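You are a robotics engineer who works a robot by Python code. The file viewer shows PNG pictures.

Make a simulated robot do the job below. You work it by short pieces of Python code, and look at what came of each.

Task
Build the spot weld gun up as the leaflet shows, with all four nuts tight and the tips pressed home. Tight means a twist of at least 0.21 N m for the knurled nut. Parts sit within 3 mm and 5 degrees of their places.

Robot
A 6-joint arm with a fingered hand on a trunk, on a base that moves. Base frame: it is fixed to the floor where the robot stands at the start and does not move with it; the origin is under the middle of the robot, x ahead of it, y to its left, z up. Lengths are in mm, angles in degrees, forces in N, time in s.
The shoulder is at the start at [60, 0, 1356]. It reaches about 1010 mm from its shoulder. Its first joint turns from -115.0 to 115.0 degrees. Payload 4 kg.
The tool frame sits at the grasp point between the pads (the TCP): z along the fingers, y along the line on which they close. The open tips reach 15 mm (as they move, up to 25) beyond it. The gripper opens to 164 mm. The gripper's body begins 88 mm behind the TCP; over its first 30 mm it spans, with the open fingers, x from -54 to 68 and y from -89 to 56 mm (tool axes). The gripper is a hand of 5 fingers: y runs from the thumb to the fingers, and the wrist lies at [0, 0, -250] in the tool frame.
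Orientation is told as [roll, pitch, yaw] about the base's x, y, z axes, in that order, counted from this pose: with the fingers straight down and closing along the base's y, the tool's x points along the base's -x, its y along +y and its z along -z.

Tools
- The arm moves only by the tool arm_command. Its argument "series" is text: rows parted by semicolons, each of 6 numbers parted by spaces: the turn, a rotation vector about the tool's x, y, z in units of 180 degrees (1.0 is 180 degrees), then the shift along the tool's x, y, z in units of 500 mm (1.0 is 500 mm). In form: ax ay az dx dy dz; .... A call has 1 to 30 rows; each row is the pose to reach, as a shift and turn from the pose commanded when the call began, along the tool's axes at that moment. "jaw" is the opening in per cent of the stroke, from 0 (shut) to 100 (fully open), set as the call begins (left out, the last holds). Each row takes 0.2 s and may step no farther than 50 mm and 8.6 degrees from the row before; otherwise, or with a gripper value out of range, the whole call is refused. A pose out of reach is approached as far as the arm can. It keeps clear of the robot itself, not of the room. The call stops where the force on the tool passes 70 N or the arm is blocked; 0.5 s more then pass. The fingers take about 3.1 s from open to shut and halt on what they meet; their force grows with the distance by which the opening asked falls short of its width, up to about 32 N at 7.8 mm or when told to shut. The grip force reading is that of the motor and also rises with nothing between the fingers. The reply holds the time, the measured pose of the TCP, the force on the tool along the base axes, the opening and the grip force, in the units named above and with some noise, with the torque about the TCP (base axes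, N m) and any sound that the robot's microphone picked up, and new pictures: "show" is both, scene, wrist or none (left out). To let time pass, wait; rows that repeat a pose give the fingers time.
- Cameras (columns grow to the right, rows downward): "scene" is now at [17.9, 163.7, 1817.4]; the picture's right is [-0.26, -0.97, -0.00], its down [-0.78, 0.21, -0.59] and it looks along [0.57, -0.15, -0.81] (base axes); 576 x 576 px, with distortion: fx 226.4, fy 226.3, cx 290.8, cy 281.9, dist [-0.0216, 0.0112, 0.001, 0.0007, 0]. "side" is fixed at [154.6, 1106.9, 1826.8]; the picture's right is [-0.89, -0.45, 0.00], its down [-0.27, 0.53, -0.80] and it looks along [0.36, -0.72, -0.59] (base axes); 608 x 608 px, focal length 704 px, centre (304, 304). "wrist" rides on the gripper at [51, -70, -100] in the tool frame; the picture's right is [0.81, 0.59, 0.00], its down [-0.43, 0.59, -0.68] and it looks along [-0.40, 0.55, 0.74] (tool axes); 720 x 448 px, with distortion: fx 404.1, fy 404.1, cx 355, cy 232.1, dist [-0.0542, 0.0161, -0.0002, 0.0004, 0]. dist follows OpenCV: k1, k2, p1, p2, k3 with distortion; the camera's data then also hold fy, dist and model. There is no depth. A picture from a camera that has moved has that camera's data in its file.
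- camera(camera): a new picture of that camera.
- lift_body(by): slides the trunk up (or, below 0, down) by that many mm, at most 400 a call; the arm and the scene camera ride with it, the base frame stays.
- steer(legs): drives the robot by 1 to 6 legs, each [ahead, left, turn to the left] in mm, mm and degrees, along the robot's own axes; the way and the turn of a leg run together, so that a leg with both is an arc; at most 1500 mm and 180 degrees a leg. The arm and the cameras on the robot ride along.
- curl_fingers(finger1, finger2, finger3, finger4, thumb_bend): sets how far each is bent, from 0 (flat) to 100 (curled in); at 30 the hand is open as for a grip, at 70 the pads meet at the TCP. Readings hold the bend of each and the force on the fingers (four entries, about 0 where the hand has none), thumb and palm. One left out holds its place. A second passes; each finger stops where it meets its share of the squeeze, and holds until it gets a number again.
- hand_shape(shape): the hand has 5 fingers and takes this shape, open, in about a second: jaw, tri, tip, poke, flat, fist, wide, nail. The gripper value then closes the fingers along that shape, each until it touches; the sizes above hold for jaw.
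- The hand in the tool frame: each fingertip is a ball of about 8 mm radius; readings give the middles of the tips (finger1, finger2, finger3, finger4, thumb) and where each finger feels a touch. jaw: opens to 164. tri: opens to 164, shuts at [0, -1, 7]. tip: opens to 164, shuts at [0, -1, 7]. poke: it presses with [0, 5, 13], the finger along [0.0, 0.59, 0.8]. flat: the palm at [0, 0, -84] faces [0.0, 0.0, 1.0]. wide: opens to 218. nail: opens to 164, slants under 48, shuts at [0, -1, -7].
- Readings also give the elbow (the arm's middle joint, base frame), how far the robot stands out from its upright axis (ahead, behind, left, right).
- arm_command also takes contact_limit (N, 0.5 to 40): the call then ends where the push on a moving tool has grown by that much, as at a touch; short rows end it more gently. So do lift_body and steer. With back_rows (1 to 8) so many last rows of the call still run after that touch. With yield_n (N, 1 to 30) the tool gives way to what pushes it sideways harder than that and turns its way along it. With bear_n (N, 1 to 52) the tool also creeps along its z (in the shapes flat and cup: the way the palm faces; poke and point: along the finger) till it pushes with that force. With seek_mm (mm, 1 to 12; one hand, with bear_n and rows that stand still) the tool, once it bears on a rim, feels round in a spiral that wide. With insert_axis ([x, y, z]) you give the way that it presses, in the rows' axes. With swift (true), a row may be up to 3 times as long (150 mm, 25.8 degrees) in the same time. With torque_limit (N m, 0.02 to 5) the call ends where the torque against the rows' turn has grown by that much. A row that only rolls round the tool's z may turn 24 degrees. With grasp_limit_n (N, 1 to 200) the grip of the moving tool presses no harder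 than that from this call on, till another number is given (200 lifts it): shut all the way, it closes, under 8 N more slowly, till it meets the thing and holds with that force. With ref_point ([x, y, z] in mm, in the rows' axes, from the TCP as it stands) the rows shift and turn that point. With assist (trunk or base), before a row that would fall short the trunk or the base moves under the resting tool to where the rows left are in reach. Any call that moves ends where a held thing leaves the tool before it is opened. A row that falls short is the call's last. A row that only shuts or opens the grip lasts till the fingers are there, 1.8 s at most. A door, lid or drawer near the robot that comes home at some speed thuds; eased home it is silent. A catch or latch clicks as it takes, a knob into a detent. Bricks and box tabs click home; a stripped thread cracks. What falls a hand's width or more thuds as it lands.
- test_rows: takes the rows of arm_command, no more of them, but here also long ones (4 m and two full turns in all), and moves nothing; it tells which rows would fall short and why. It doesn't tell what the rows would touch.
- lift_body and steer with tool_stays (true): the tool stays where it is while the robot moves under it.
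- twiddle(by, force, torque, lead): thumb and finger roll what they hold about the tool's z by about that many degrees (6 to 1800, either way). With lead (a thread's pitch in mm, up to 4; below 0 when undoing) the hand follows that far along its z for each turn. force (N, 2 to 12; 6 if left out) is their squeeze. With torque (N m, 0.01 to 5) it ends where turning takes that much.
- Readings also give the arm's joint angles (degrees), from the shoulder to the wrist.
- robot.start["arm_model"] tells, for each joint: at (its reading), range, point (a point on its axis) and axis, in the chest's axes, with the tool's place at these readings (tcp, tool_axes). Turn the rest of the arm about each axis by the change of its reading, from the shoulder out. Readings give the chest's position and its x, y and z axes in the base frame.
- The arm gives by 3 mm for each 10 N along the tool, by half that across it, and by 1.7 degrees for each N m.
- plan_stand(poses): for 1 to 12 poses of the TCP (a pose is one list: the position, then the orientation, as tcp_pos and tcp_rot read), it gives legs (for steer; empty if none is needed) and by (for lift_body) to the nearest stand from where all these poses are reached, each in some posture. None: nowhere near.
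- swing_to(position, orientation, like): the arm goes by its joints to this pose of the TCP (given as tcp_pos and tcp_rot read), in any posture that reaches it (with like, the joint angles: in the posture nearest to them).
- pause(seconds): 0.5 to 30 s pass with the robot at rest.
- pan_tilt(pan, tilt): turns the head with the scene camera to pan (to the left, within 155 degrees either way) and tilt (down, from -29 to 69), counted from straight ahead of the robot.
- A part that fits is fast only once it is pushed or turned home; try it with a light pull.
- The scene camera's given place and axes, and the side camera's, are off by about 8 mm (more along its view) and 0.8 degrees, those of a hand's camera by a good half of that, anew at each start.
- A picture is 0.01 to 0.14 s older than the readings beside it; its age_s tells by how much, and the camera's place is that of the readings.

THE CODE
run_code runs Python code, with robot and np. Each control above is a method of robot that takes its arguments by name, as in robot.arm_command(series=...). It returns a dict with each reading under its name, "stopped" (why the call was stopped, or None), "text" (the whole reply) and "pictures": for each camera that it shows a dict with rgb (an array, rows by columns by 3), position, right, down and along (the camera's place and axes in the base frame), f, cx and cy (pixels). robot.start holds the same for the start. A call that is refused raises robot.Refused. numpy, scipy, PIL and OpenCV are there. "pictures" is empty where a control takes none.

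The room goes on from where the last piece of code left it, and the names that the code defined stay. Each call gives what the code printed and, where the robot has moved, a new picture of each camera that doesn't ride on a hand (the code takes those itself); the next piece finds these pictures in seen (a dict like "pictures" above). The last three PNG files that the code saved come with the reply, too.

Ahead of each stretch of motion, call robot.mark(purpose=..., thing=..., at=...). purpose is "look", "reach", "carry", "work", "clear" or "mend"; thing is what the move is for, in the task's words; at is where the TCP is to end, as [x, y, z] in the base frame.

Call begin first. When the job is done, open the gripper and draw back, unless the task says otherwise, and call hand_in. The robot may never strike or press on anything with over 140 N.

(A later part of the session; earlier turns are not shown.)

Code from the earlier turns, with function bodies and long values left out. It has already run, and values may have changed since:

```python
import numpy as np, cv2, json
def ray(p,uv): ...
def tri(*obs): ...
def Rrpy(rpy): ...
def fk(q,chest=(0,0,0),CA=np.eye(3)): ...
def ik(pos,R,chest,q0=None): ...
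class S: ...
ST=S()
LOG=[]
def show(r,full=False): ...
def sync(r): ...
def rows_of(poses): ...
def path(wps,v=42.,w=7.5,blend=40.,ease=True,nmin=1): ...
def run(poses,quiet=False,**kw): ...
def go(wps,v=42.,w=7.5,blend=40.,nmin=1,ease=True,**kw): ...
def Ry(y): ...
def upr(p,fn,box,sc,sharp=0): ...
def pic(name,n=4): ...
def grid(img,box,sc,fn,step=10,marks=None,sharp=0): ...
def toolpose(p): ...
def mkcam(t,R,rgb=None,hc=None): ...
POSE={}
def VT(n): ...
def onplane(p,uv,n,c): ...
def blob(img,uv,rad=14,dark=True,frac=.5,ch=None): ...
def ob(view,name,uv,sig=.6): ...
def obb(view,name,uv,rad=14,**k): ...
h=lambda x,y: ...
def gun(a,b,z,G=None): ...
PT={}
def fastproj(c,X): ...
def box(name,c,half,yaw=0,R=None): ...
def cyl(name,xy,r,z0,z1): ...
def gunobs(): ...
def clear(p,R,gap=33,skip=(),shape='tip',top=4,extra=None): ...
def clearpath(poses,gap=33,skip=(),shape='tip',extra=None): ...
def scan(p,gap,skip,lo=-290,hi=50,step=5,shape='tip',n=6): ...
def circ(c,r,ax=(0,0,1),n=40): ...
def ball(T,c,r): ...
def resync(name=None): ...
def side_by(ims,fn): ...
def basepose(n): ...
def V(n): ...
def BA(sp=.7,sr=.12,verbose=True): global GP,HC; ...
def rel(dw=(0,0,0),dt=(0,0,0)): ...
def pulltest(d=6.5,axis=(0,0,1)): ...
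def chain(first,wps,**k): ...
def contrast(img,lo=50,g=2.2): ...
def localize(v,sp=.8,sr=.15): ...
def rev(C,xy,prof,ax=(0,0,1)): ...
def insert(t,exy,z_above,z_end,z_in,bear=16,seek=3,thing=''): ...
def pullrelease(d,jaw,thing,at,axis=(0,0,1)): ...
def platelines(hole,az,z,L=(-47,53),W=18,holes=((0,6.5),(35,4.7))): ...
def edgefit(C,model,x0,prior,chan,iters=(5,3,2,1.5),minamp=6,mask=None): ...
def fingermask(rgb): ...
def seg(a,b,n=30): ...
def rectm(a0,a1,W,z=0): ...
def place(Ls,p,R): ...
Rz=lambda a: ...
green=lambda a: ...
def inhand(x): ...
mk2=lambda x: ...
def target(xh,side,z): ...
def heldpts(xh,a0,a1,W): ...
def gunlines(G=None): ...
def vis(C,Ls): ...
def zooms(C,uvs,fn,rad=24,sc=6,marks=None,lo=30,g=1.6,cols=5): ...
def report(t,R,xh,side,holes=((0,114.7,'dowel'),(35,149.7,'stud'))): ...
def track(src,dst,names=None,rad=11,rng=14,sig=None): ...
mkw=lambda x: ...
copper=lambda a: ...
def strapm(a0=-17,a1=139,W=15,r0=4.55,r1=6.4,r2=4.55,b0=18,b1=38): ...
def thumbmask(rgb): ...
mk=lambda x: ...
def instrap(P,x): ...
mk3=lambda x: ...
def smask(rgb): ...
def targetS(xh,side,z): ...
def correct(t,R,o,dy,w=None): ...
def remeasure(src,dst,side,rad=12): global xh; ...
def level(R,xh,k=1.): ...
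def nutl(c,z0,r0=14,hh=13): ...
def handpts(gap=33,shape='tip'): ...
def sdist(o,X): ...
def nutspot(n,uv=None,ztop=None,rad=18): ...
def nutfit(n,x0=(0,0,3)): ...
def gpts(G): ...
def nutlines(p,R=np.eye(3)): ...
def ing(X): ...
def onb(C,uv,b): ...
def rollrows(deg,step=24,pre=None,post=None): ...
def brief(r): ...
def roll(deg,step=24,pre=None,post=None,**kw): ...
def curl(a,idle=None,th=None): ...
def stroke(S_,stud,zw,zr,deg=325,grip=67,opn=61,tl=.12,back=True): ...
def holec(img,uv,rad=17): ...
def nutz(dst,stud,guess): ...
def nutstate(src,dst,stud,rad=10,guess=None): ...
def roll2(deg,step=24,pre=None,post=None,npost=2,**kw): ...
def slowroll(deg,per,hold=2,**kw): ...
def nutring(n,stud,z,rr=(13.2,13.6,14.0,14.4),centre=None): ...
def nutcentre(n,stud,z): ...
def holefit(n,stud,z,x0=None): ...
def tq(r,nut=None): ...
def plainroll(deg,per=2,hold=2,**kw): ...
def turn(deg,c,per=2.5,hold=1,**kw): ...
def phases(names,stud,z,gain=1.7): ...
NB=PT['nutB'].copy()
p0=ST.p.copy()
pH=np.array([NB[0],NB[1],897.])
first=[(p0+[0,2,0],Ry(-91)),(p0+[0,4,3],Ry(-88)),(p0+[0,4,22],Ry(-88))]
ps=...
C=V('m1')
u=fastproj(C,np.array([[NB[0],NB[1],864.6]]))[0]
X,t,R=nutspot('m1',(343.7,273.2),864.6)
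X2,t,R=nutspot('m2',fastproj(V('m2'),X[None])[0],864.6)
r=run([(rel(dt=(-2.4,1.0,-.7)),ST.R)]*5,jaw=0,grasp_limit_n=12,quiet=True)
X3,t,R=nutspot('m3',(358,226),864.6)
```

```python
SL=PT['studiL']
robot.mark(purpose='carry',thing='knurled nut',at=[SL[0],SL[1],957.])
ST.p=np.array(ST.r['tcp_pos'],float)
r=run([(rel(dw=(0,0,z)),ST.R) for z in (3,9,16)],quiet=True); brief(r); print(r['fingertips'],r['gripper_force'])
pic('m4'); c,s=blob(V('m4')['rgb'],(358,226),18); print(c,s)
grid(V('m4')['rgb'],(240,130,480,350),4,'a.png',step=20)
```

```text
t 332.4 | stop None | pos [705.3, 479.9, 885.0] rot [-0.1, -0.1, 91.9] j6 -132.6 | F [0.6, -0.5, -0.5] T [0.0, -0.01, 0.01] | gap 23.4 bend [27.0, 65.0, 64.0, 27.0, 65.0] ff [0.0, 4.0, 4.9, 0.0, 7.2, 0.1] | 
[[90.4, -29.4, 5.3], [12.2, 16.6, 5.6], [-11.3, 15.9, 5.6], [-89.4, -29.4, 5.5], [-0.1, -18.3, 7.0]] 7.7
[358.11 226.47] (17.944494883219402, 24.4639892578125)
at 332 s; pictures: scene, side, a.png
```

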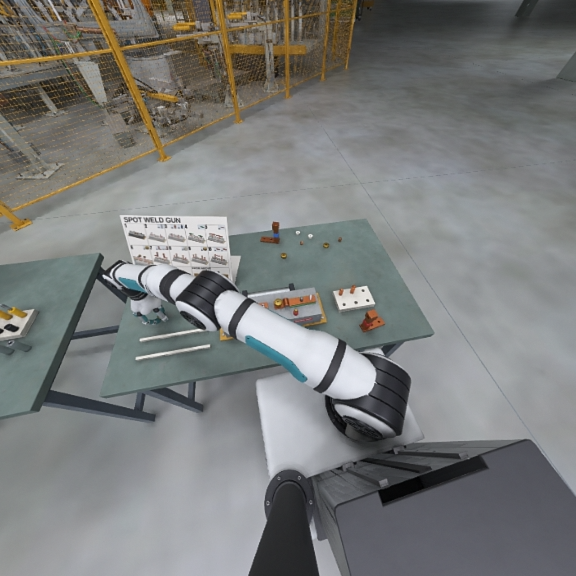

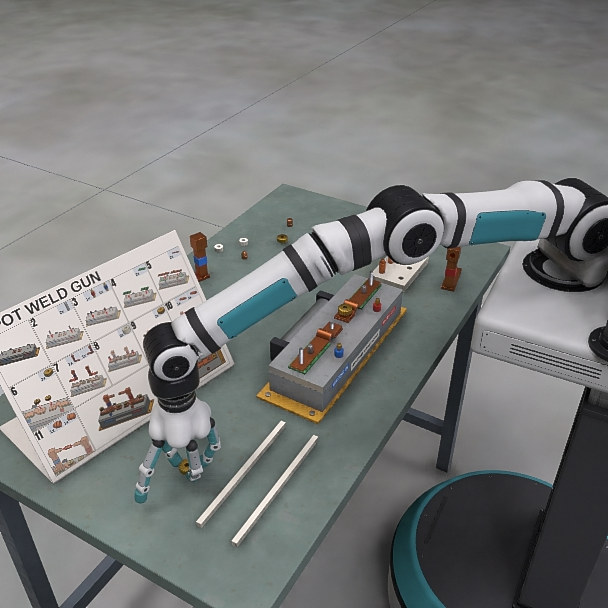

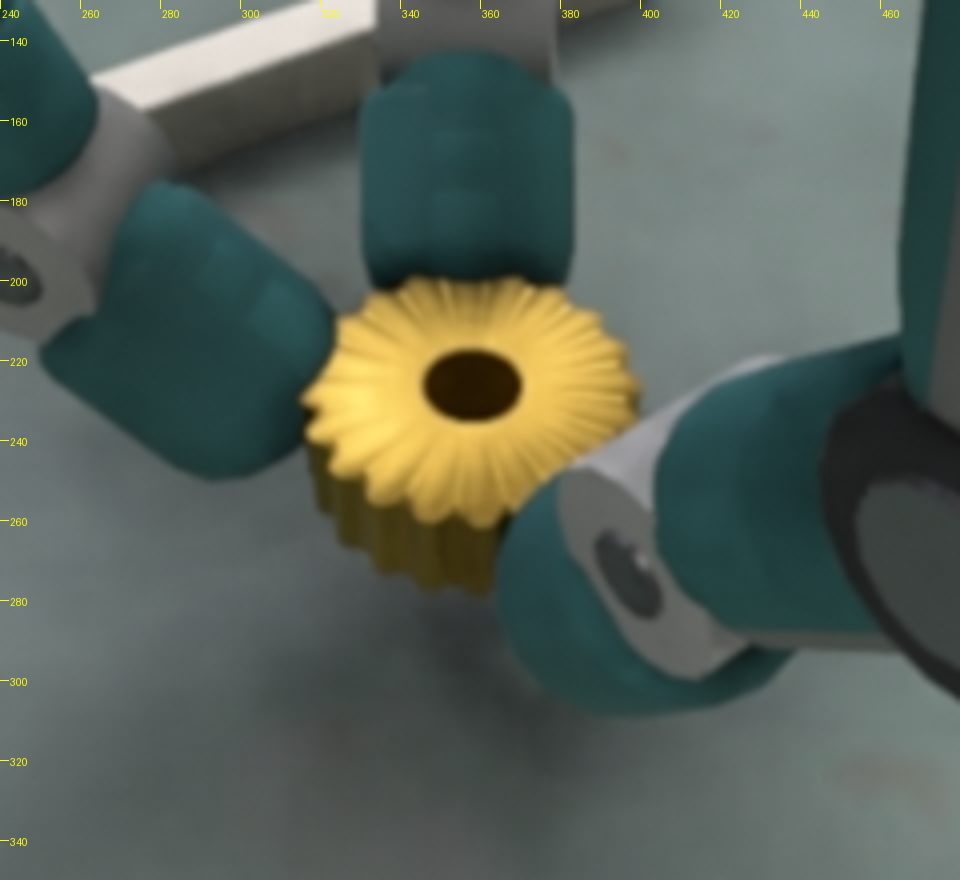

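```python
cN=np.array([-1.17,.54,4.43]); R1=Ry(92)
pT=np.array([SL[0],SL[1],0])-R1@np.array([cN[0],cN[1],0]); pT[2]=967.5
ST.p=np.array(ST.r['tcp_pos'],float)
held=np.array([[10*np.cos(a),10*np.sin(a),13.5,5] for a in np.arange(0,6.28,.5)])
ps=path([(ST.p+[-8,-40,85],R1),(np.array([645,250,1003.]),R1),(pT+[0,8,30],R1),(pT,R1)],v=40,blend=60)
print(len(ps),clearpath(ps,23,['nutB'],extra=held))
r=run(ps,quiet=True); brief(r); pic('m5'); C=V('m5'); print(blob(C['rgb'],(358,226),18))
grid(C['rgb'],(0,0,720,448),2,'a.png',step=40,marks=vis(C,gunlines()))
```

```text
13 [(4.6, 'studiL', 'held', 12), (8.9, 'dowL', 'f4', 12), (14.1, 'bumpL', 'held', 12), (14.9, 'studL', 'held', 9), (20.4, 'table', 'held', 0)]
t 336.1 | stop None | pos [613.9, 86.7, 967.3] rot [-0.1, -0.1, 91.9] j6 -159.3 | F [0.2, 0.4, -0.7] T [-0.04, -0.06, 0.01] | gap 23.3 bend [27.0, 65.0, 64.0, 27.0, 65.0] ff [0.1, 3.4, 5.2, 0.0, 7.3, 0.0] | 
(array([359.6 , 226.55]), (18.367708841959637, 24.552281697591145))
at 336 s; pictures: scene, side, a.png
```

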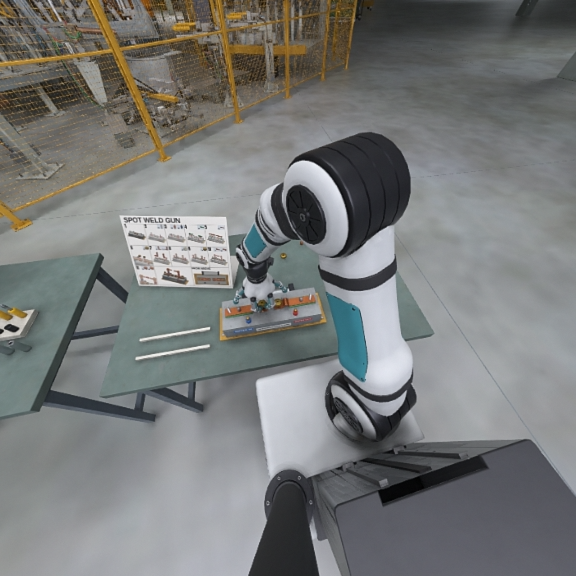

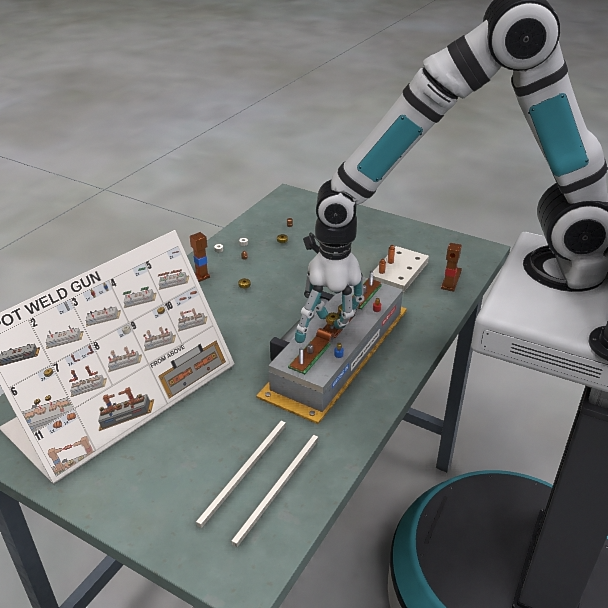

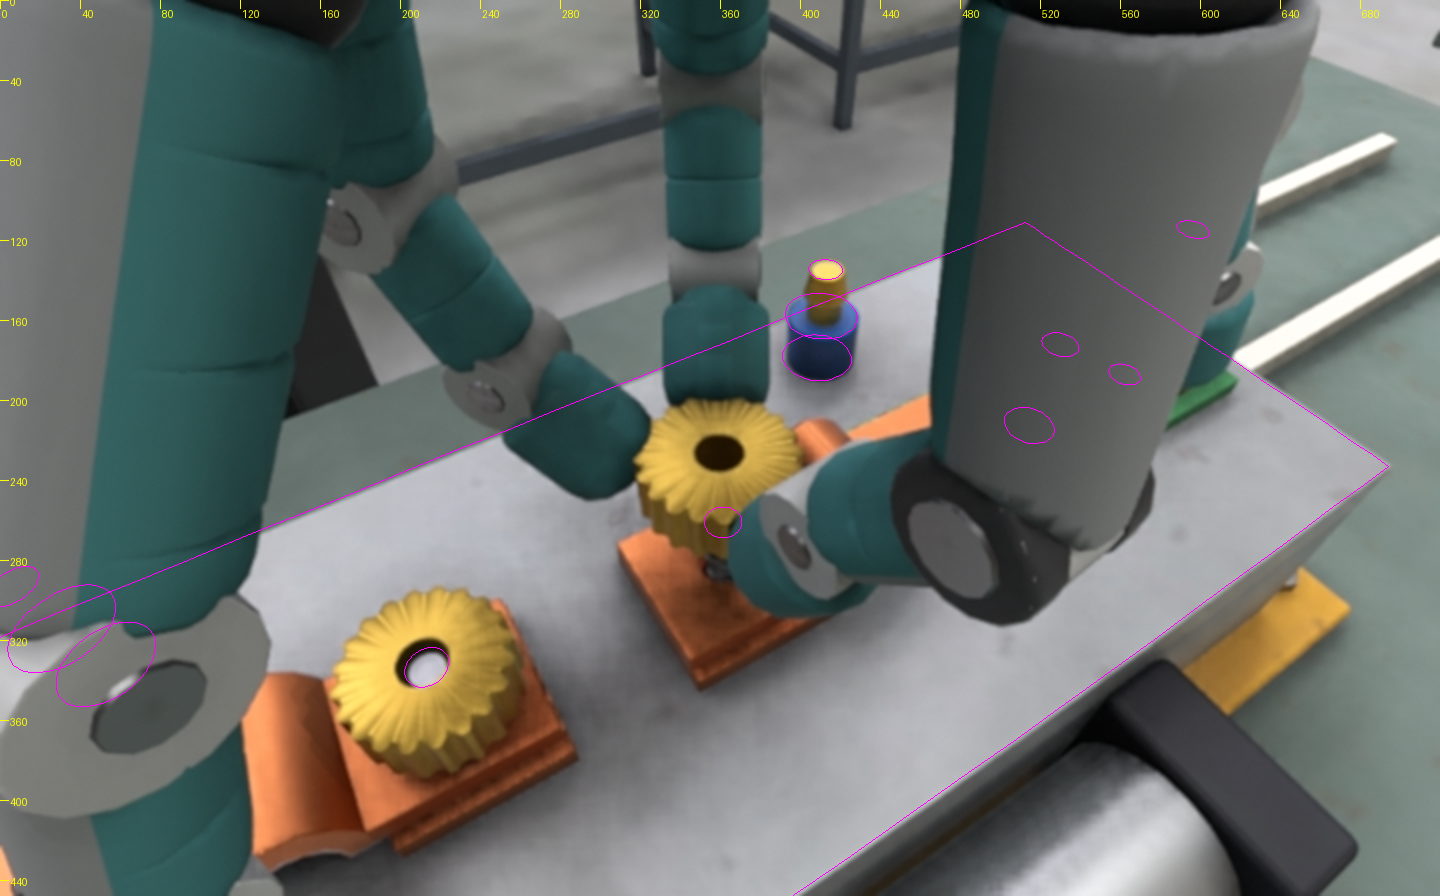

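```python
track('k12','m5',rad=10); t,R=localize('m5')
def ontool(n,uv,zt):
    o,d=ray(VT(n),uv); return o+d*(zt-o[2])/d[2]
c,s=blob(V('m5')['rgb'],(359.6,226.5),18)
for zt in (3,3.8,4.4): 
    cN=ontool('m5',c,zt); print(zt,cN,'world',t+R@cN,'err',SL[:2]-(t+R@cN)[:2])
print('stud in tool',R.T@(SL-t)); print(ST.r['fingertips'])
print(blob(V('k7')['rgb'],(360,226),18), nutz('m5','studiR',947.3))
```

```text
lost gpRa 0.6
m5 corr [ 0.17 -0.62  0.67 -0.09  0.11 -0.15] res {'fitBluetop': [-0.2, -0.8], 'topBL': [0.3, 0.8], 'plBL': [-0.4, -0.1]}
  pose [614.74  85.51 967.59] [ 0.04  0.08 91.76]
3 [-0.85 -0.82  3.  ] world [615.54  86.38 964.59] err [0.42 0.76]
3.8 [-1.25 -0.25  3.8 ] world [614.95  86.76 963.79] err [1.   0.38]
4.4 [-1.55  0.18  4.4 ] world [614.51  87.05 963.19] err [1.44 0.09]
stud in tool [-1.62 -1.28 22.35]
[[89.3, -29.3, 5.2], [10.6, 14.3, 5.5], [-11.7, 15.6, 6.1], [-89.4, -29.4, 5.5], [-0.1, -18.3, 7.0]]
m5 nut top z 947.15 over gun 24.17 px off [-2.45  1.47] size (22.2, 27.7) in tool [54.17  3.67 20.52]
(array([361.08, 225.83]), (18.825233459472656, 24.82812754313151)) 947.149999999991
at 336 s; pictures: none, as the robot has not moved
```

```python
PT['nutRtop']=np.array([PT['studiR'][0],PT['studiR'][1],947.2])
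C=V('m5'); c2,s2=holec(C['rgb'],(211,331),20); print(c2,s2); ob('m5','nutRtop',c2,.3)
t,R=localize('m5')
for zt in (3,3.8,4.4): 
    cN=ontool('m5',c,zt); print(zt,cN,'world',t+R@cN,'err',SL[:2]-(t+R@cN)[:2])
C=V('m5'); grid(C['rgb'],(150,120,450,420),4,'a.png',step=20,marks=vis(C,gunlines()+[circ(PT['nutRtop'],4.15),circ(SL-[0,0,11.8],4),circ(PT['nutRtop'],14.6)]))
```

```text
[211.6  331.96] (22.1, 27.6)
m5 corr [-0.16  0.17  0.22 -0.11  0.08 -0.21] res {'fitBluetop': [-1.1, -0.8], 'topBL': [0.5, 1.1], 'plBL': [-0.4, 0.2], 'nutRtop': [0.1, -0.1]}
  pose [614.42  86.3  967.14] [ 0.   0.1 91.7]
3 [-0.85 -0.82  3.  ] world [615.21  87.17 964.14] err [ 0.74 -0.03]
3.8 [-1.25 -0.25  3.8 ] world [614.63  87.55 963.34] err [ 1.33 -0.41]
4.4 [-1.55  0.18  4.4 ] world [614.19  87.84 962.74] err [ 1.77 -0.7 ]
at 336 s; pictures: a.png
```

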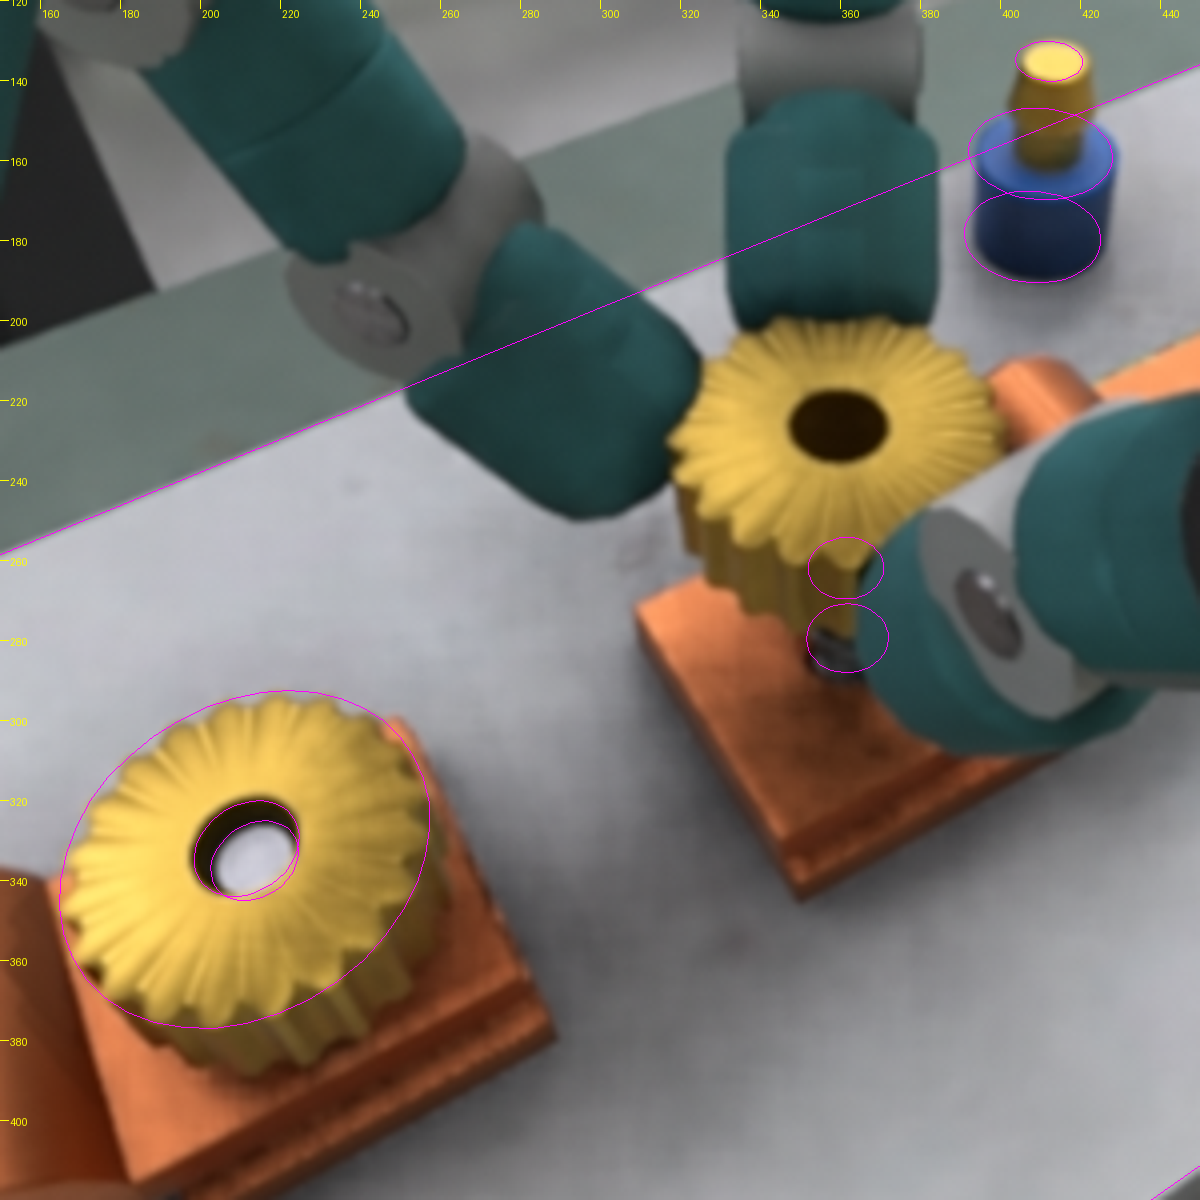

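```python
ST.p=t.copy(); p1=ST.p+[1.1,-.2,-2]; 
ps=[(p1,ST.R)]+[(p1-[0,0,z],ST.R) for z in np.arange(1.2,10.9,1.2)]
r=run(ps,contact_limit=2.5,quiet=True); brief(r); print(r['fingertips'])
pic('m6'); track('m5','m6',rad=10); t,R=localize('m6'); nutz('m6','studiL',953)
C=V('m6'); grid(C['rgb'],(150,120,450,420),4,'a.png',step=20,marks=vis(C,gunlines()))
```

```text
t 338.6 | stop stopped in row 10: the force on the tool changed by as much as was asked; the commanded pose now lies on the row's line, as far along as the tool got | pos [617.5, 85.8, 956.5] rot [-0.1, -0.1, 91.9] j6 -159.3 | F [0.6, -2.2, 1.1] T [-0.03, 0.01, 0.01] | gap 24.5 bend [27.0, 65.0, 64.0, 27.0, 64.0] ff [0.0, 3.9, 6.1, 0.0, 9.8, 0.1] | 
[[89.3, -29.3, 5.2], [12.1, 14.7, 6.3], [-11.1, 17.0, 6.1], [-89.4, -29.4, 5.5], [-0.6, -17.9, 5.6]]
m6 corr [-0.62  0.2   0.44 -0.15  0.08 -0.27] res {'fitBluetop': [-1.1, -0.5], 'topBL': [0.6, 1.0], 'plBL': [-0.5, 0.1], 'nutRtop': [0.1, -0.1]}
  pose [616.69  86.21 957.12] [ 0.01  0.1  91.63]
m6 nut top z 952.8 over gun 29.82 px off [0.72 0.  ] size (18.7, 23.8) in tool [-0.96  0.7   4.32]
at 339 s; pictures: scene, side, a.png
```

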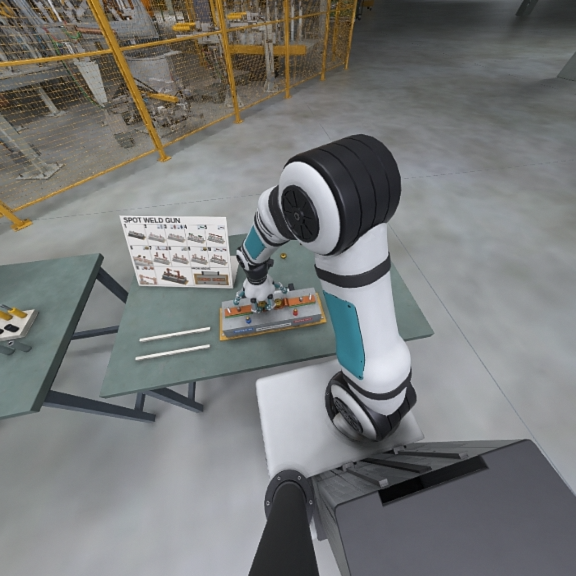

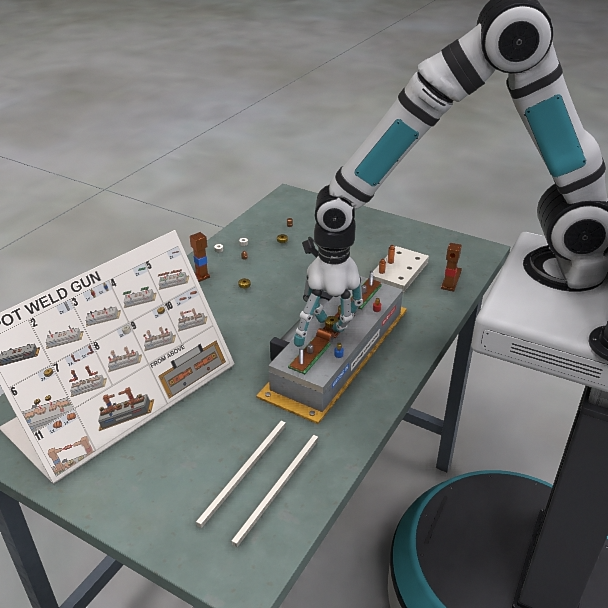

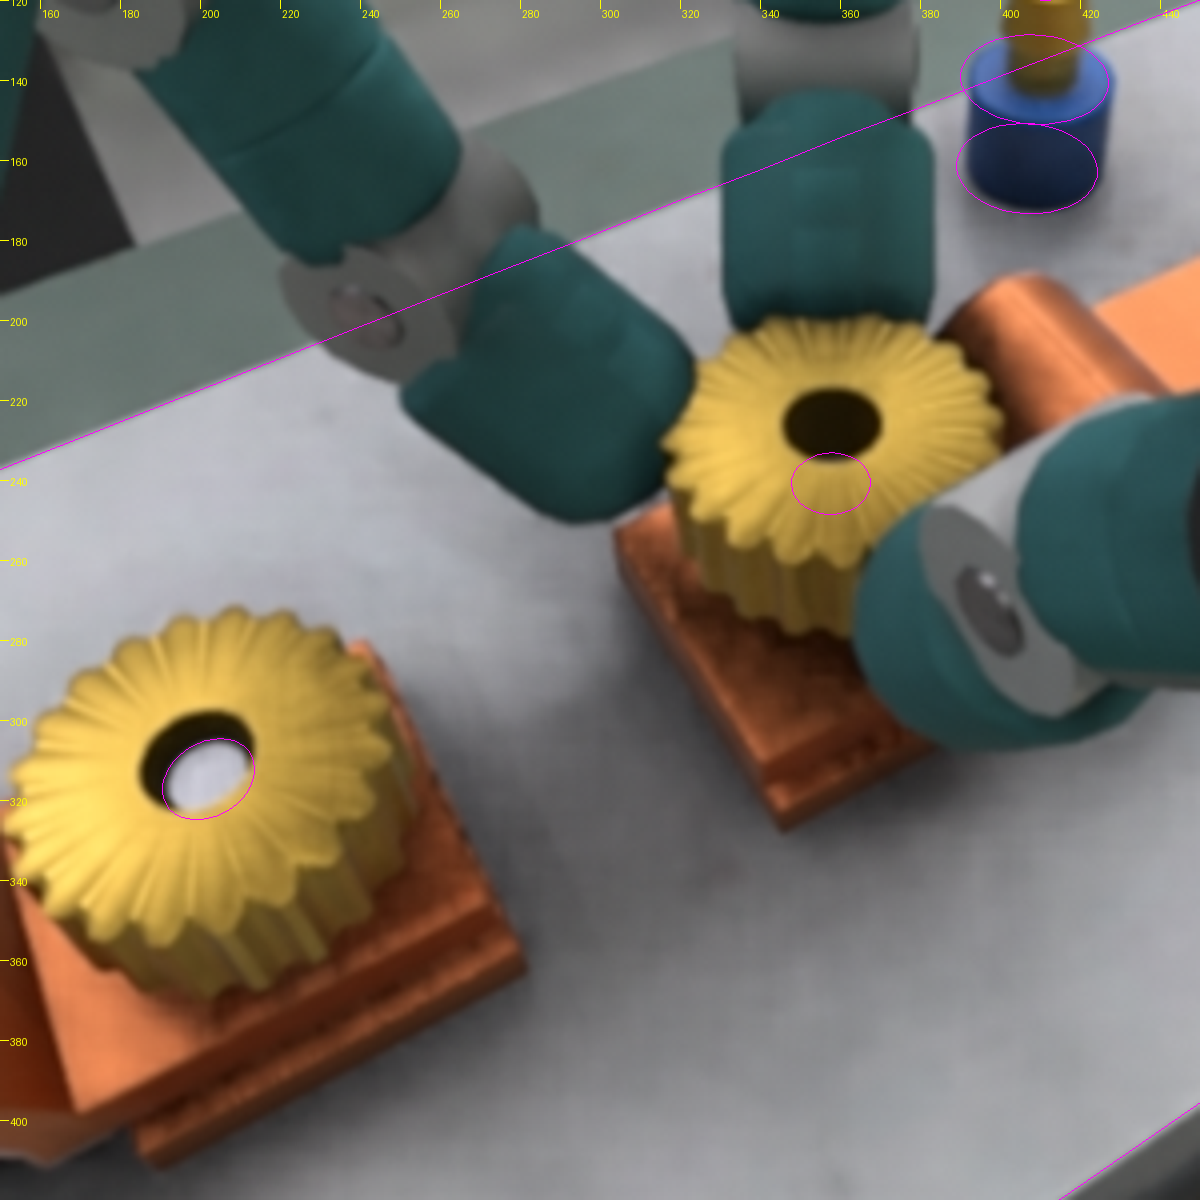

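```python
S_=SL
robot.mark(purpose='work',thing='knurled nut',at=[S_[0],S_[1],958.])
r=robot.curl_fingers(finger1=18,finger4=18); LOG.append(r); ST.r=r; brief(r)
ST.p=POSE['m6'][0].copy()
r=roll(325,18,torque_limit=.12); print(r['fingertips'])
if not r['stopped']:
    r=curl(61); ST.p=np.array(r['tcp_pos'],float)
    r=roll(-325,24,np.array([S_[0],S_[1],961.3])-ST.p,(0,0,-2.8),torque_limit=.3,grasp_limit_n=8)
    pic('m7'); nutstate('m6','m7','studiL',guess=951.5)
    C=V('m7'); grid(C['rgb'],(150,120,450,420),3,'a.png',step=20,marks=vis(C,gunlines()))
```

```text
t 339.6 | stop None | pos [617.4, 85.9, 956.5] rot [-0.1, -0.1, 91.9] j6 -159.3 | F [0.87, -2.03, 0.04] T [0.0, 0.03, -0.01] | gap 85.5 bend [18.0, 65.0, 64.0, 18.0, 64.0] ff [0.1, 4.0, 6.5, 0.0, 10.2, 0.1] | 
t 343.9 | stop None | pos [617.3, 87.3, 956.8] rot [-0.1, -0.4, 127.1] j6 164.6 | F [1.0, -0.9, -4.1] T [0.0, -0.02, 0.04] | gap 86.3 bend [18.0, 65.0, 64.0, 18.0, 64.0] ff [0.0, 3.9, 6.3, 0.1, 8.4, 0.0] | 
[[99.9, -32.2, -0.7], [13.4, 14.8, 6.5], [-11.6, 17.5, 6.0], [-100.1, -31.7, -1.9], [0.5, -18.9, 6.0]]
t 344.7 | stop None | pos [616.8, 87.2, 956.2] rot [-0.1, -0.4, 127.1] j6 164.6 | F [0.04, -0.61, -0.94] T [-0.02, -0.01, 0.01] | gap 85.3 bend [18.0, 61.0, 61.0, 18.0, 60.0] ff [0.0, 0.0, 0.0, 0.0, 0.0, 0.0] | 
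t 348.7 | stop None | pos [614.7, 88.0, 959.4] rot [0.0, -0.4, 92.2] j6 -160.4 | F [-0.1, -0.2, -0.5] T [0.0, -0.01, 0.0] | gap 85.4 bend [18.0, 61.0, 61.0, 18.0, 61.0] ff [0.0, 0.0, 0.0, 0.1, 0.1, 0.0] | 
m7 corr [ 0.84 -0.52  0.11 -0.03  0.08 -0.1 ] res {'fitBluetop': [-0.9, -0.8], 'topBL': [0.6, 0.9], 'plBL': [-0.5, -0.1], 'nutRtop': [0.1, 0.0]}
  pose [615.64  86.99 959.45] [ 0.08 -0.27 92.09]
m7 nut top z 951.55 over gun 28.57 px off [ 0.56 -0.04] size (18.6, 23.7) in tool [-0.1  -0.33  7.9 ]
at 349 s; pictures: scene, side, a.png
```

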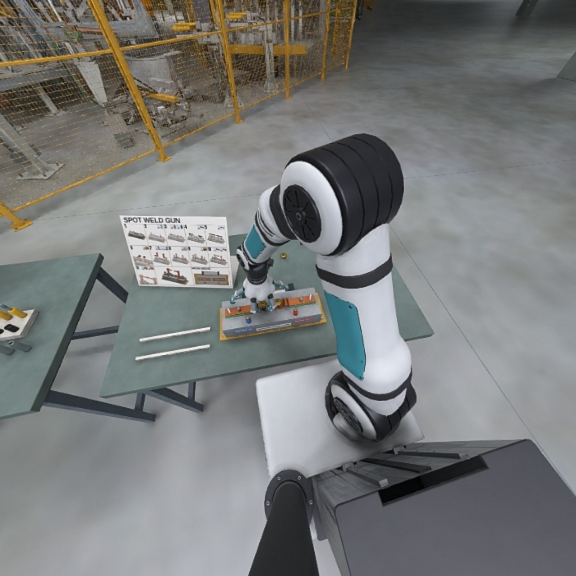

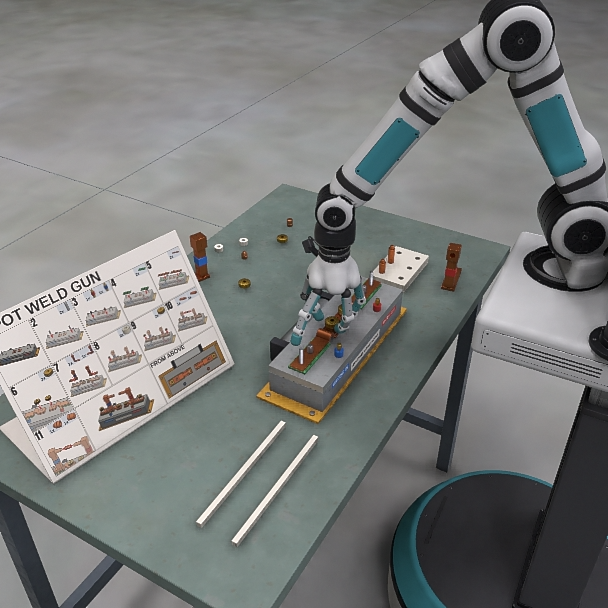

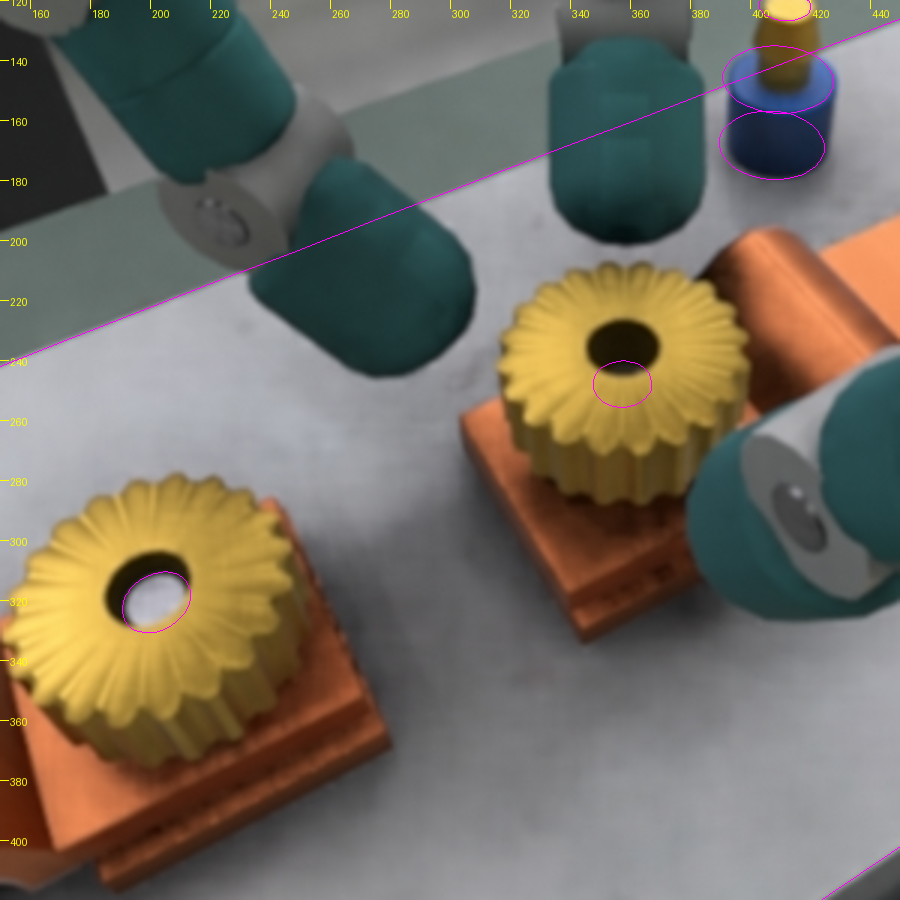

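```python
def stroke(prev,new,S_,stud,zw,zr,guess,deg=325,grip=67,opn=61,tl=.12,znext=None):
    ST.p=POSE[prev][0].copy()
    curl(grip)
    d=np.array([S_[0],S_[1],zw])-ST.p
    r=roll(deg,20,pre=d if np.linalg.norm(d)>.9 else None,torque_limit=tl)
    if r['stopped']: return r,None
    r=curl(opn); ST.p=(ST.p+np.array(r['tcp_pos']))/2; up=np.array([S_[0],S_[1],zr])-ST.p
    r=roll(-deg,24,up,(0,0,(znext or zw)-zr),torque_limit=.3)
    pic(new); t,R,z=nutstate(prev,new,stud,guess=guess); return r,z
z=951.55
for i,zw in ((7,958.5),(8,958.3),(9,958.0)):
    r,z=stroke('m%d'%i,'m%d'%(i+1),S_,'studiL',zw,961.2,z-1.15,znext=zw-.4)
    if r['stopped']: break
C=V('m%d'%(i+1)); grid(C['rgb'],(150,120,450,420),3,'a.png',step=20,marks=vis(C,gunlines()))
```

```text
t 349.9 | stop None | pos [616.2, 87.7, 960.4] rot [0.1, -0.4, 92.1] j6 -160.3 | F [0.63, -0.1, 0.46] T [-0.01, -0.03, 0.01] | gap 86.5 bend [18.0, 64.0, 64.0, 18.0, 66.0] ff [0.1, 0.7, 0.6, 0.0, 3.5, 0.1] | 
t 354.1 | stop None | pos [616.4, 88.0, 958.5] rot [-0.4, -0.2, 126.9] j6 165.2 | F [1.9, 3.4, 0.1] T [0.04, -0.01, 0.03] | gap 86.6 bend [18.0, 63.0, 63.0, 18.0, 67.0] ff [0.1, 1.6, 2.2, 0.0, 6.2, 0.0] | 
t 355.3 | stop None | pos [616.3, 85.8, 958.6] rot [-0.2, -0.2, 127.4] j6 165.0 | F [0.15, 0.91, -0.04] T [-0.01, -0.01, -0.02] | gap 85.6 bend [18.0, 61.0, 61.0, 18.0, 61.0] ff [0.0, 0.0, 0.0, 0.1, 0.1, 0.1] | 
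t 359.3 | stop None | pos [616.1, 87.4, 958.6] rot [0.2, -0.1, 92.0] j6 -159.8 | F [1.0, 0.1, -0.3] T [0.03, 0.01, 0.01] | gap 85.6 bend [18.0, 61.0, 61.0, 18.0, 61.0] ff [0.0, 0.1, 0.1, 0.0, 0.0, 0.1] | 
m8 corr [-0.3   0.02 -0.06 -0.1   0.07 -0.14] res {'fitBluetop': [-1.1, -0.5], 'topBL': [0.5, 0.9], 'plBL': [-0.5, -0.0], 'nutRtop': [0.1, -0.1]}
  pose [615.63  87.18 958.83] [ 0.32  0.04 91.93]
m8 nut top z 950.55 over gun 27.57 px off [ 0.8 -0. ] size (18.7, 23.8) in tool [ 0.05 -0.37  8.27]
t 360.6 | stop None | pos [615.9, 86.6, 960.6] rot [0.1, -0.1, 91.9] j6 -159.6 | F [1.22, -0.22, 0.62] T [0.0, -0.07, 0.0] | gap 86.3 bend [18.0, 64.0, 63.0, 18.0, 66.0] ff [0.0, 0.6, 0.7, 0.0, 3.8, 0.0] | 
t 364.6 | stop None | pos [616.9, 89.0, 959.0] rot [-0.3, 0.2, 126.9] j6 165.9 | F [4.2, 4.2, -0.6] T [0.02, -0.01, 0.04] | gap 86.6 bend [18.0, 62.0, 63.0, 18.0, 67.0] ff [0.0, 1.7, 1.3, 0.0, 7.1, 0.1] | 
t 365.8 | stop None | pos [615.1, 87.1, 958.3] rot [0.1, 0.2, 127.3] j6 165.7 | F [0.57, 1.02, 0.02] T [0.01, -0.01, 0.02] | gap 85.4 bend [18.0, 60.0, 61.0, 18.0, 61.0] ff [0.0, 0.0, 0.0, 0.0, 0.1, 0.0] | 
t 369.8 | stop None | pos [615.1, 88.1, 957.9] rot [-0.1, -0.4, 92.1] j6 -160.0 | F [0.1, -0.2, 0.1] T [0.0, 0.02, 0.01] | gap 85.4 bend [18.0, 61.0, 61.0, 18.0, 62.0] ff [0.0, 0.0, 0.1, 0.0, 0.0, 0.0] | 
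m9 corr [ 0.88  0.42 -0.16 -0.04  0.03 -0.18] res {'fitBluetop': [-1.2, -0.5], 'topBL': [0.5, 0.9], 'plBL': [-0.2, 0.1], 'nutRtop': [0.1, -0.0]}
  pose [615.77  88.42 957.31] [-0.06 -0.29 91.93]
m9 nut top z 949.25 over gun 26.27 px off [ 0.68 -0.02] size (18.9, 23.6) in tool [ 1.33 -0.14  8.05]
t 371.1 | stop None | pos [616.9, 89.3, 957.2] rot [-0.2, -0.4, 92.0] j6 -159.9 | F [0.0, -0.04, 0.45] T [0.02, 0.0, 0.0] | gap 86.4 bend [18.0, 63.0, 64.0, 18.0, 66.0] ff [0.0, 0.9, 0.5, 0.0, 2.5, 0.1] | 
t 375.3 | stop None | pos [617.2, 89.1, 959.4] rot [-0.2, -0.4, 127.2] j6 164.5 | F [0.6, 5.6, -0.9] T [0.03, 0.02, 0.02] | gap 86.8 bend [18.0, 62.0, 63.0, 18.0, 66.0] ff [0.1, 0.7, 2.9, 0.0, 5.6, 0.0] | 
t 376.5 | stop None | pos [617.1, 87.3, 957.8] rot [-0.2, -0.3, 127.2] j6 164.6 | F [0.07, 0.98, 0.01] T [-0.02, -0.01, 0.02] | gap 85.4 bend [18.0, 60.0, 60.0, 18.0, 61.0] ff [0.0, 0.1, 0.0, 0.0, 0.0, 0.0] | 
t 380.4 | stop None | pos [617.6, 86.9, 956.9] rot [-0.1, 0.0, 92.2] j6 -159.8 | F [0.2, 0.3, -0.4] T [0.01, 0.02, -0.02] | gap 85.4 bend [18.0, 61.0, 61.0, 18.0, 61.0] ff [0.0, 0.0, 0.1, 0.1, 0.0, 0.0] | 
m10 corr [ 0.29 -0.24  0.87 -0.    0.04 -0.15] res {'fitBluetop': [-1.3, -0.6], 'topBL': [0.7, 0.9], 'plBL': [-0.3, -0.1], 'nutRtop': [0.1, -0.0]}
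  pose [617.31  86.92 957.69] [-0.05 -0.02 92.06]
m10 nut top z 948.15 over gun 25.17 px off [0.7  0.01] size (18.7, 23.0) in tool [-0.27  1.35  9.54]
at 380 s; pictures: scene, side, a.png
```

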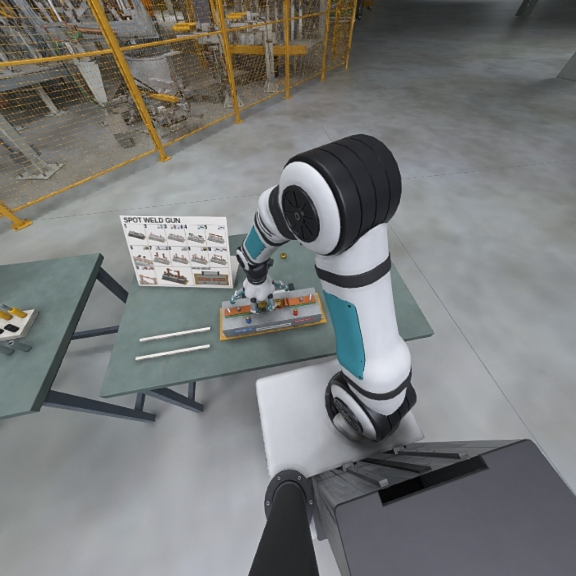

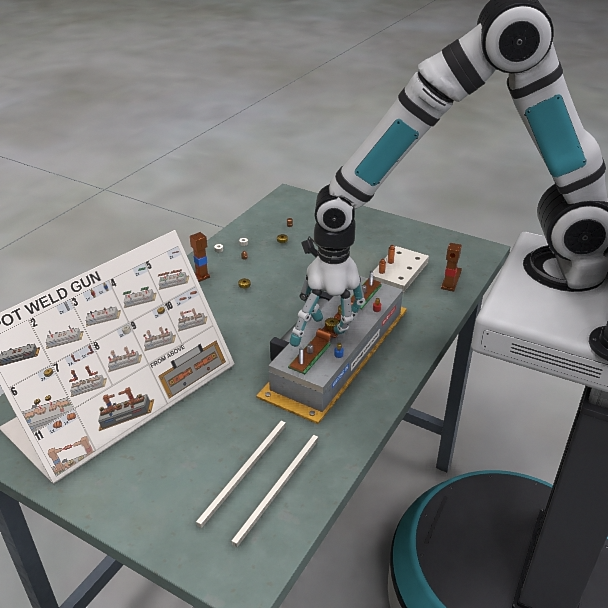

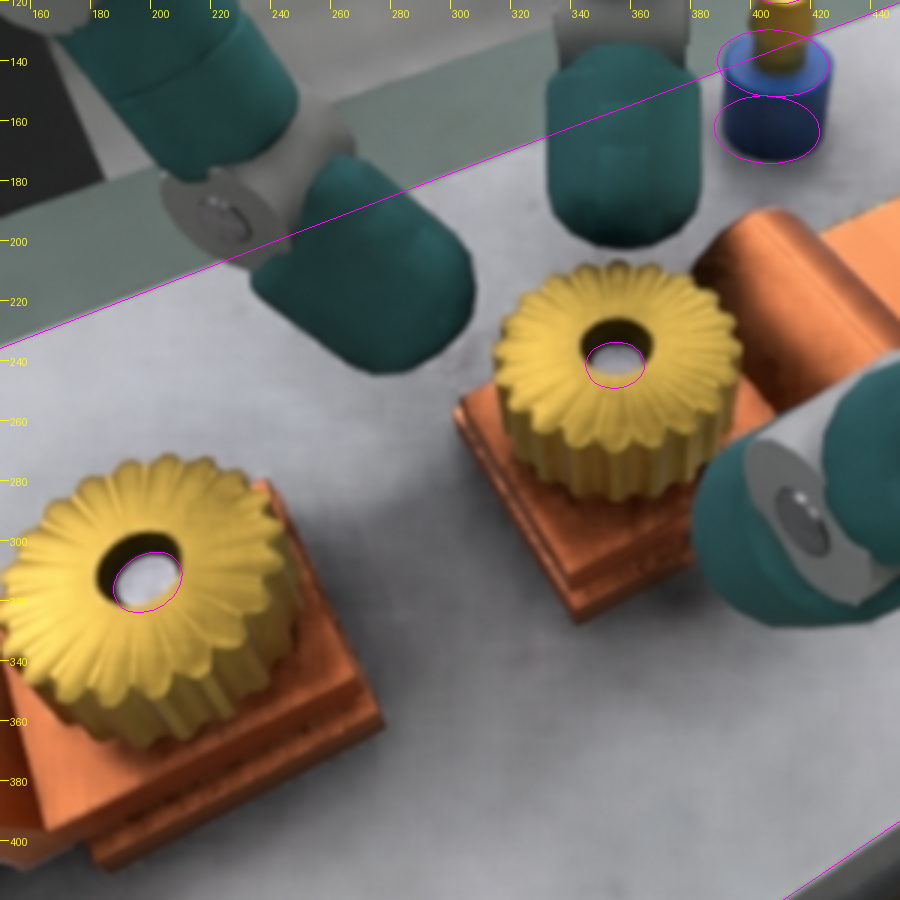

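```python
ST.p=POSE['m10'][0].copy()
curl(67)
d=np.array([S_[0],S_[1],957.2])-ST.p
r=roll(325,16,pre=d,torque_limit=.1); print(r['fingertips'],r.get('touch'))
pic('m11'); grid(V('m11')['rgb'],(0,0,720,448),2,'a.png',step=40,marks=vis(V('m11'),gunlines()))
```

```text
t 381.6 | stop None | pos [617.5, 87.9, 957.2] rot [0.0, -0.1, 92.0] j6 -159.7 | F [0.04, -0.14, 0.19] T [-0.01, 0.0, 0.03] | gap 86.3 bend [18.0, 63.0, 63.0, 18.0, 66.0] ff [0.1, 0.7, 1.1, 0.1, 2.3, 0.1] | 
t 386.5 | stop stopped in row 23: the held thing left the tool; the commanded pose is now the measured one | pos [615.0, 89.6, 960.2] rot [-0.8, -0.2, 153.8] j6 137.5 | F [1.2, 5.6, 3.8] T [0.13, -0.05, 0.04] | gap 87.1 bend [18.0, 61.0, 62.0, 18.0, 67.0] ff [0.0, 0.5, 0.3, 0.0, 6.8, 0.1] | 
[[99.9, -32.2, -0.7], [11.8, 21.4, 10.6], [-13.1, 17.4, 11.0], [-100.1, -31.7, -1.9], [0.2, -13.8, 5.7]] [None, [9.9, 14.2, 12.1], None, None, [0.3, -11.6, 10.5]]
at 386 s; pictures: scene, side, a.png
```

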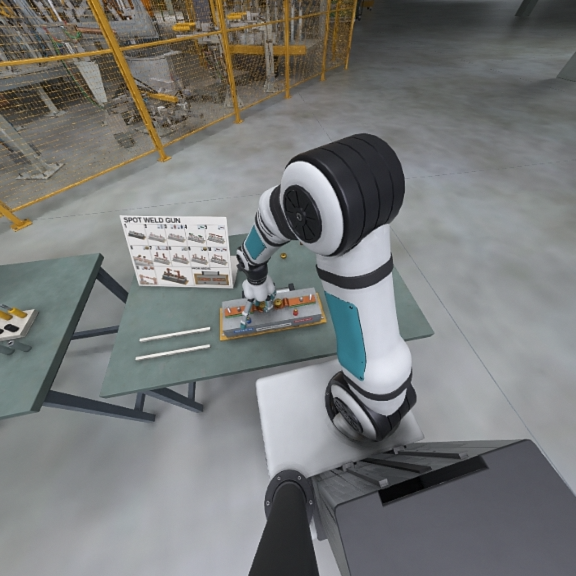

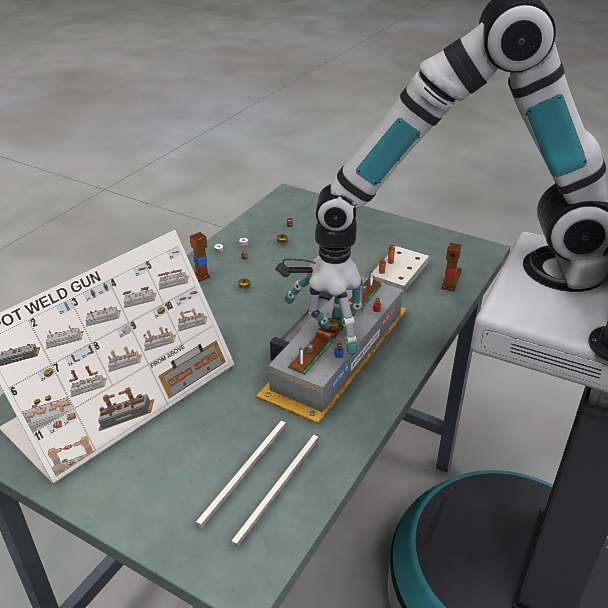

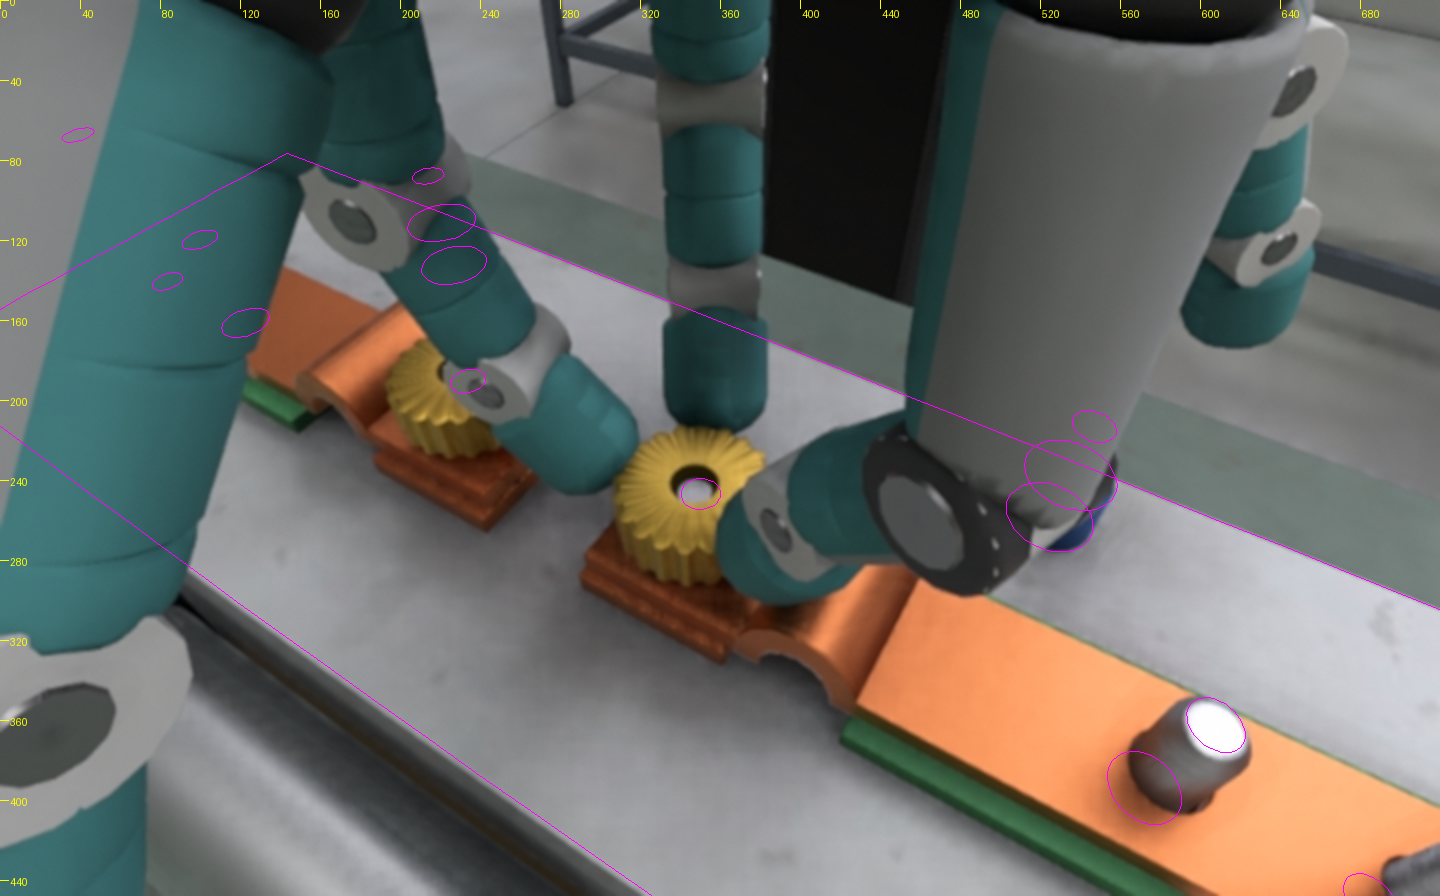

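```python
r=robot.curl_fingers(finger1=16,finger2=61,finger3=61,finger4=21,thumb_bend=61); LOG.append(r); brief(r)
ST.p=np.array(r['tcp_pos'],float); ST.R=Rrpy(r['tcp_rot'])
R1=Ry(-96); p1=np.array([S_[0],S_[1],950.6])-R1@np.array([2.3,0,0])
yaw0=r['tcp_rot'][2]-360
pm=np.array([S_[0],S_[1],961.])
ps=path([(pm,Ry(yaw0+12)),(np.array([p1[0],p1[1],961.]),Ry(-106)),(p1+[0,0,5],R1),(p1,R1)],v=6,w=8.3,blend=3)
r=run(ps,quiet=True); brief(r)
pic('m12'); ce=holefit('m12','studiL',947.3); t,R=basepose('m12'); print('nut in tool',R.T@(ce-t))
grid(V('m12')['rgb'],(0,0,720,448),2,'a.png',step=40,marks=vis(V('m12'),gunlines()))
```

```text
t 387.8 | stop None | pos [613.4, 88.9, 957.4] rot [-0.7, -0.3, 153.9] j6 137.7 | F [0.08, 1.17, 1.58] T [0.01, -0.03, 0.02] | gap 87.6 bend [16.0, 58.0, 59.0, 21.0, 61.0] ff [0.0, 0.0, 0.0, 0.1, 1.3, 0.1] | 
t 391.6 | stop None | pos [614.9, 85.6, 951.7] rot [0.1, -0.2, -95.8] j6 28.4 | F [-0.3, 0.3, -0.1] T [0.02, -0.03, -0.01] | gap 87.6 bend [16.0, 61.0, 61.0, 21.0, 61.0] ff [0.0, 0.0, 0.0, 0.0, 0.0, 0.0] | 
nut in tool [1.34 0.63 4.55]
at 392 s; pictures: scene, side, a.png
```

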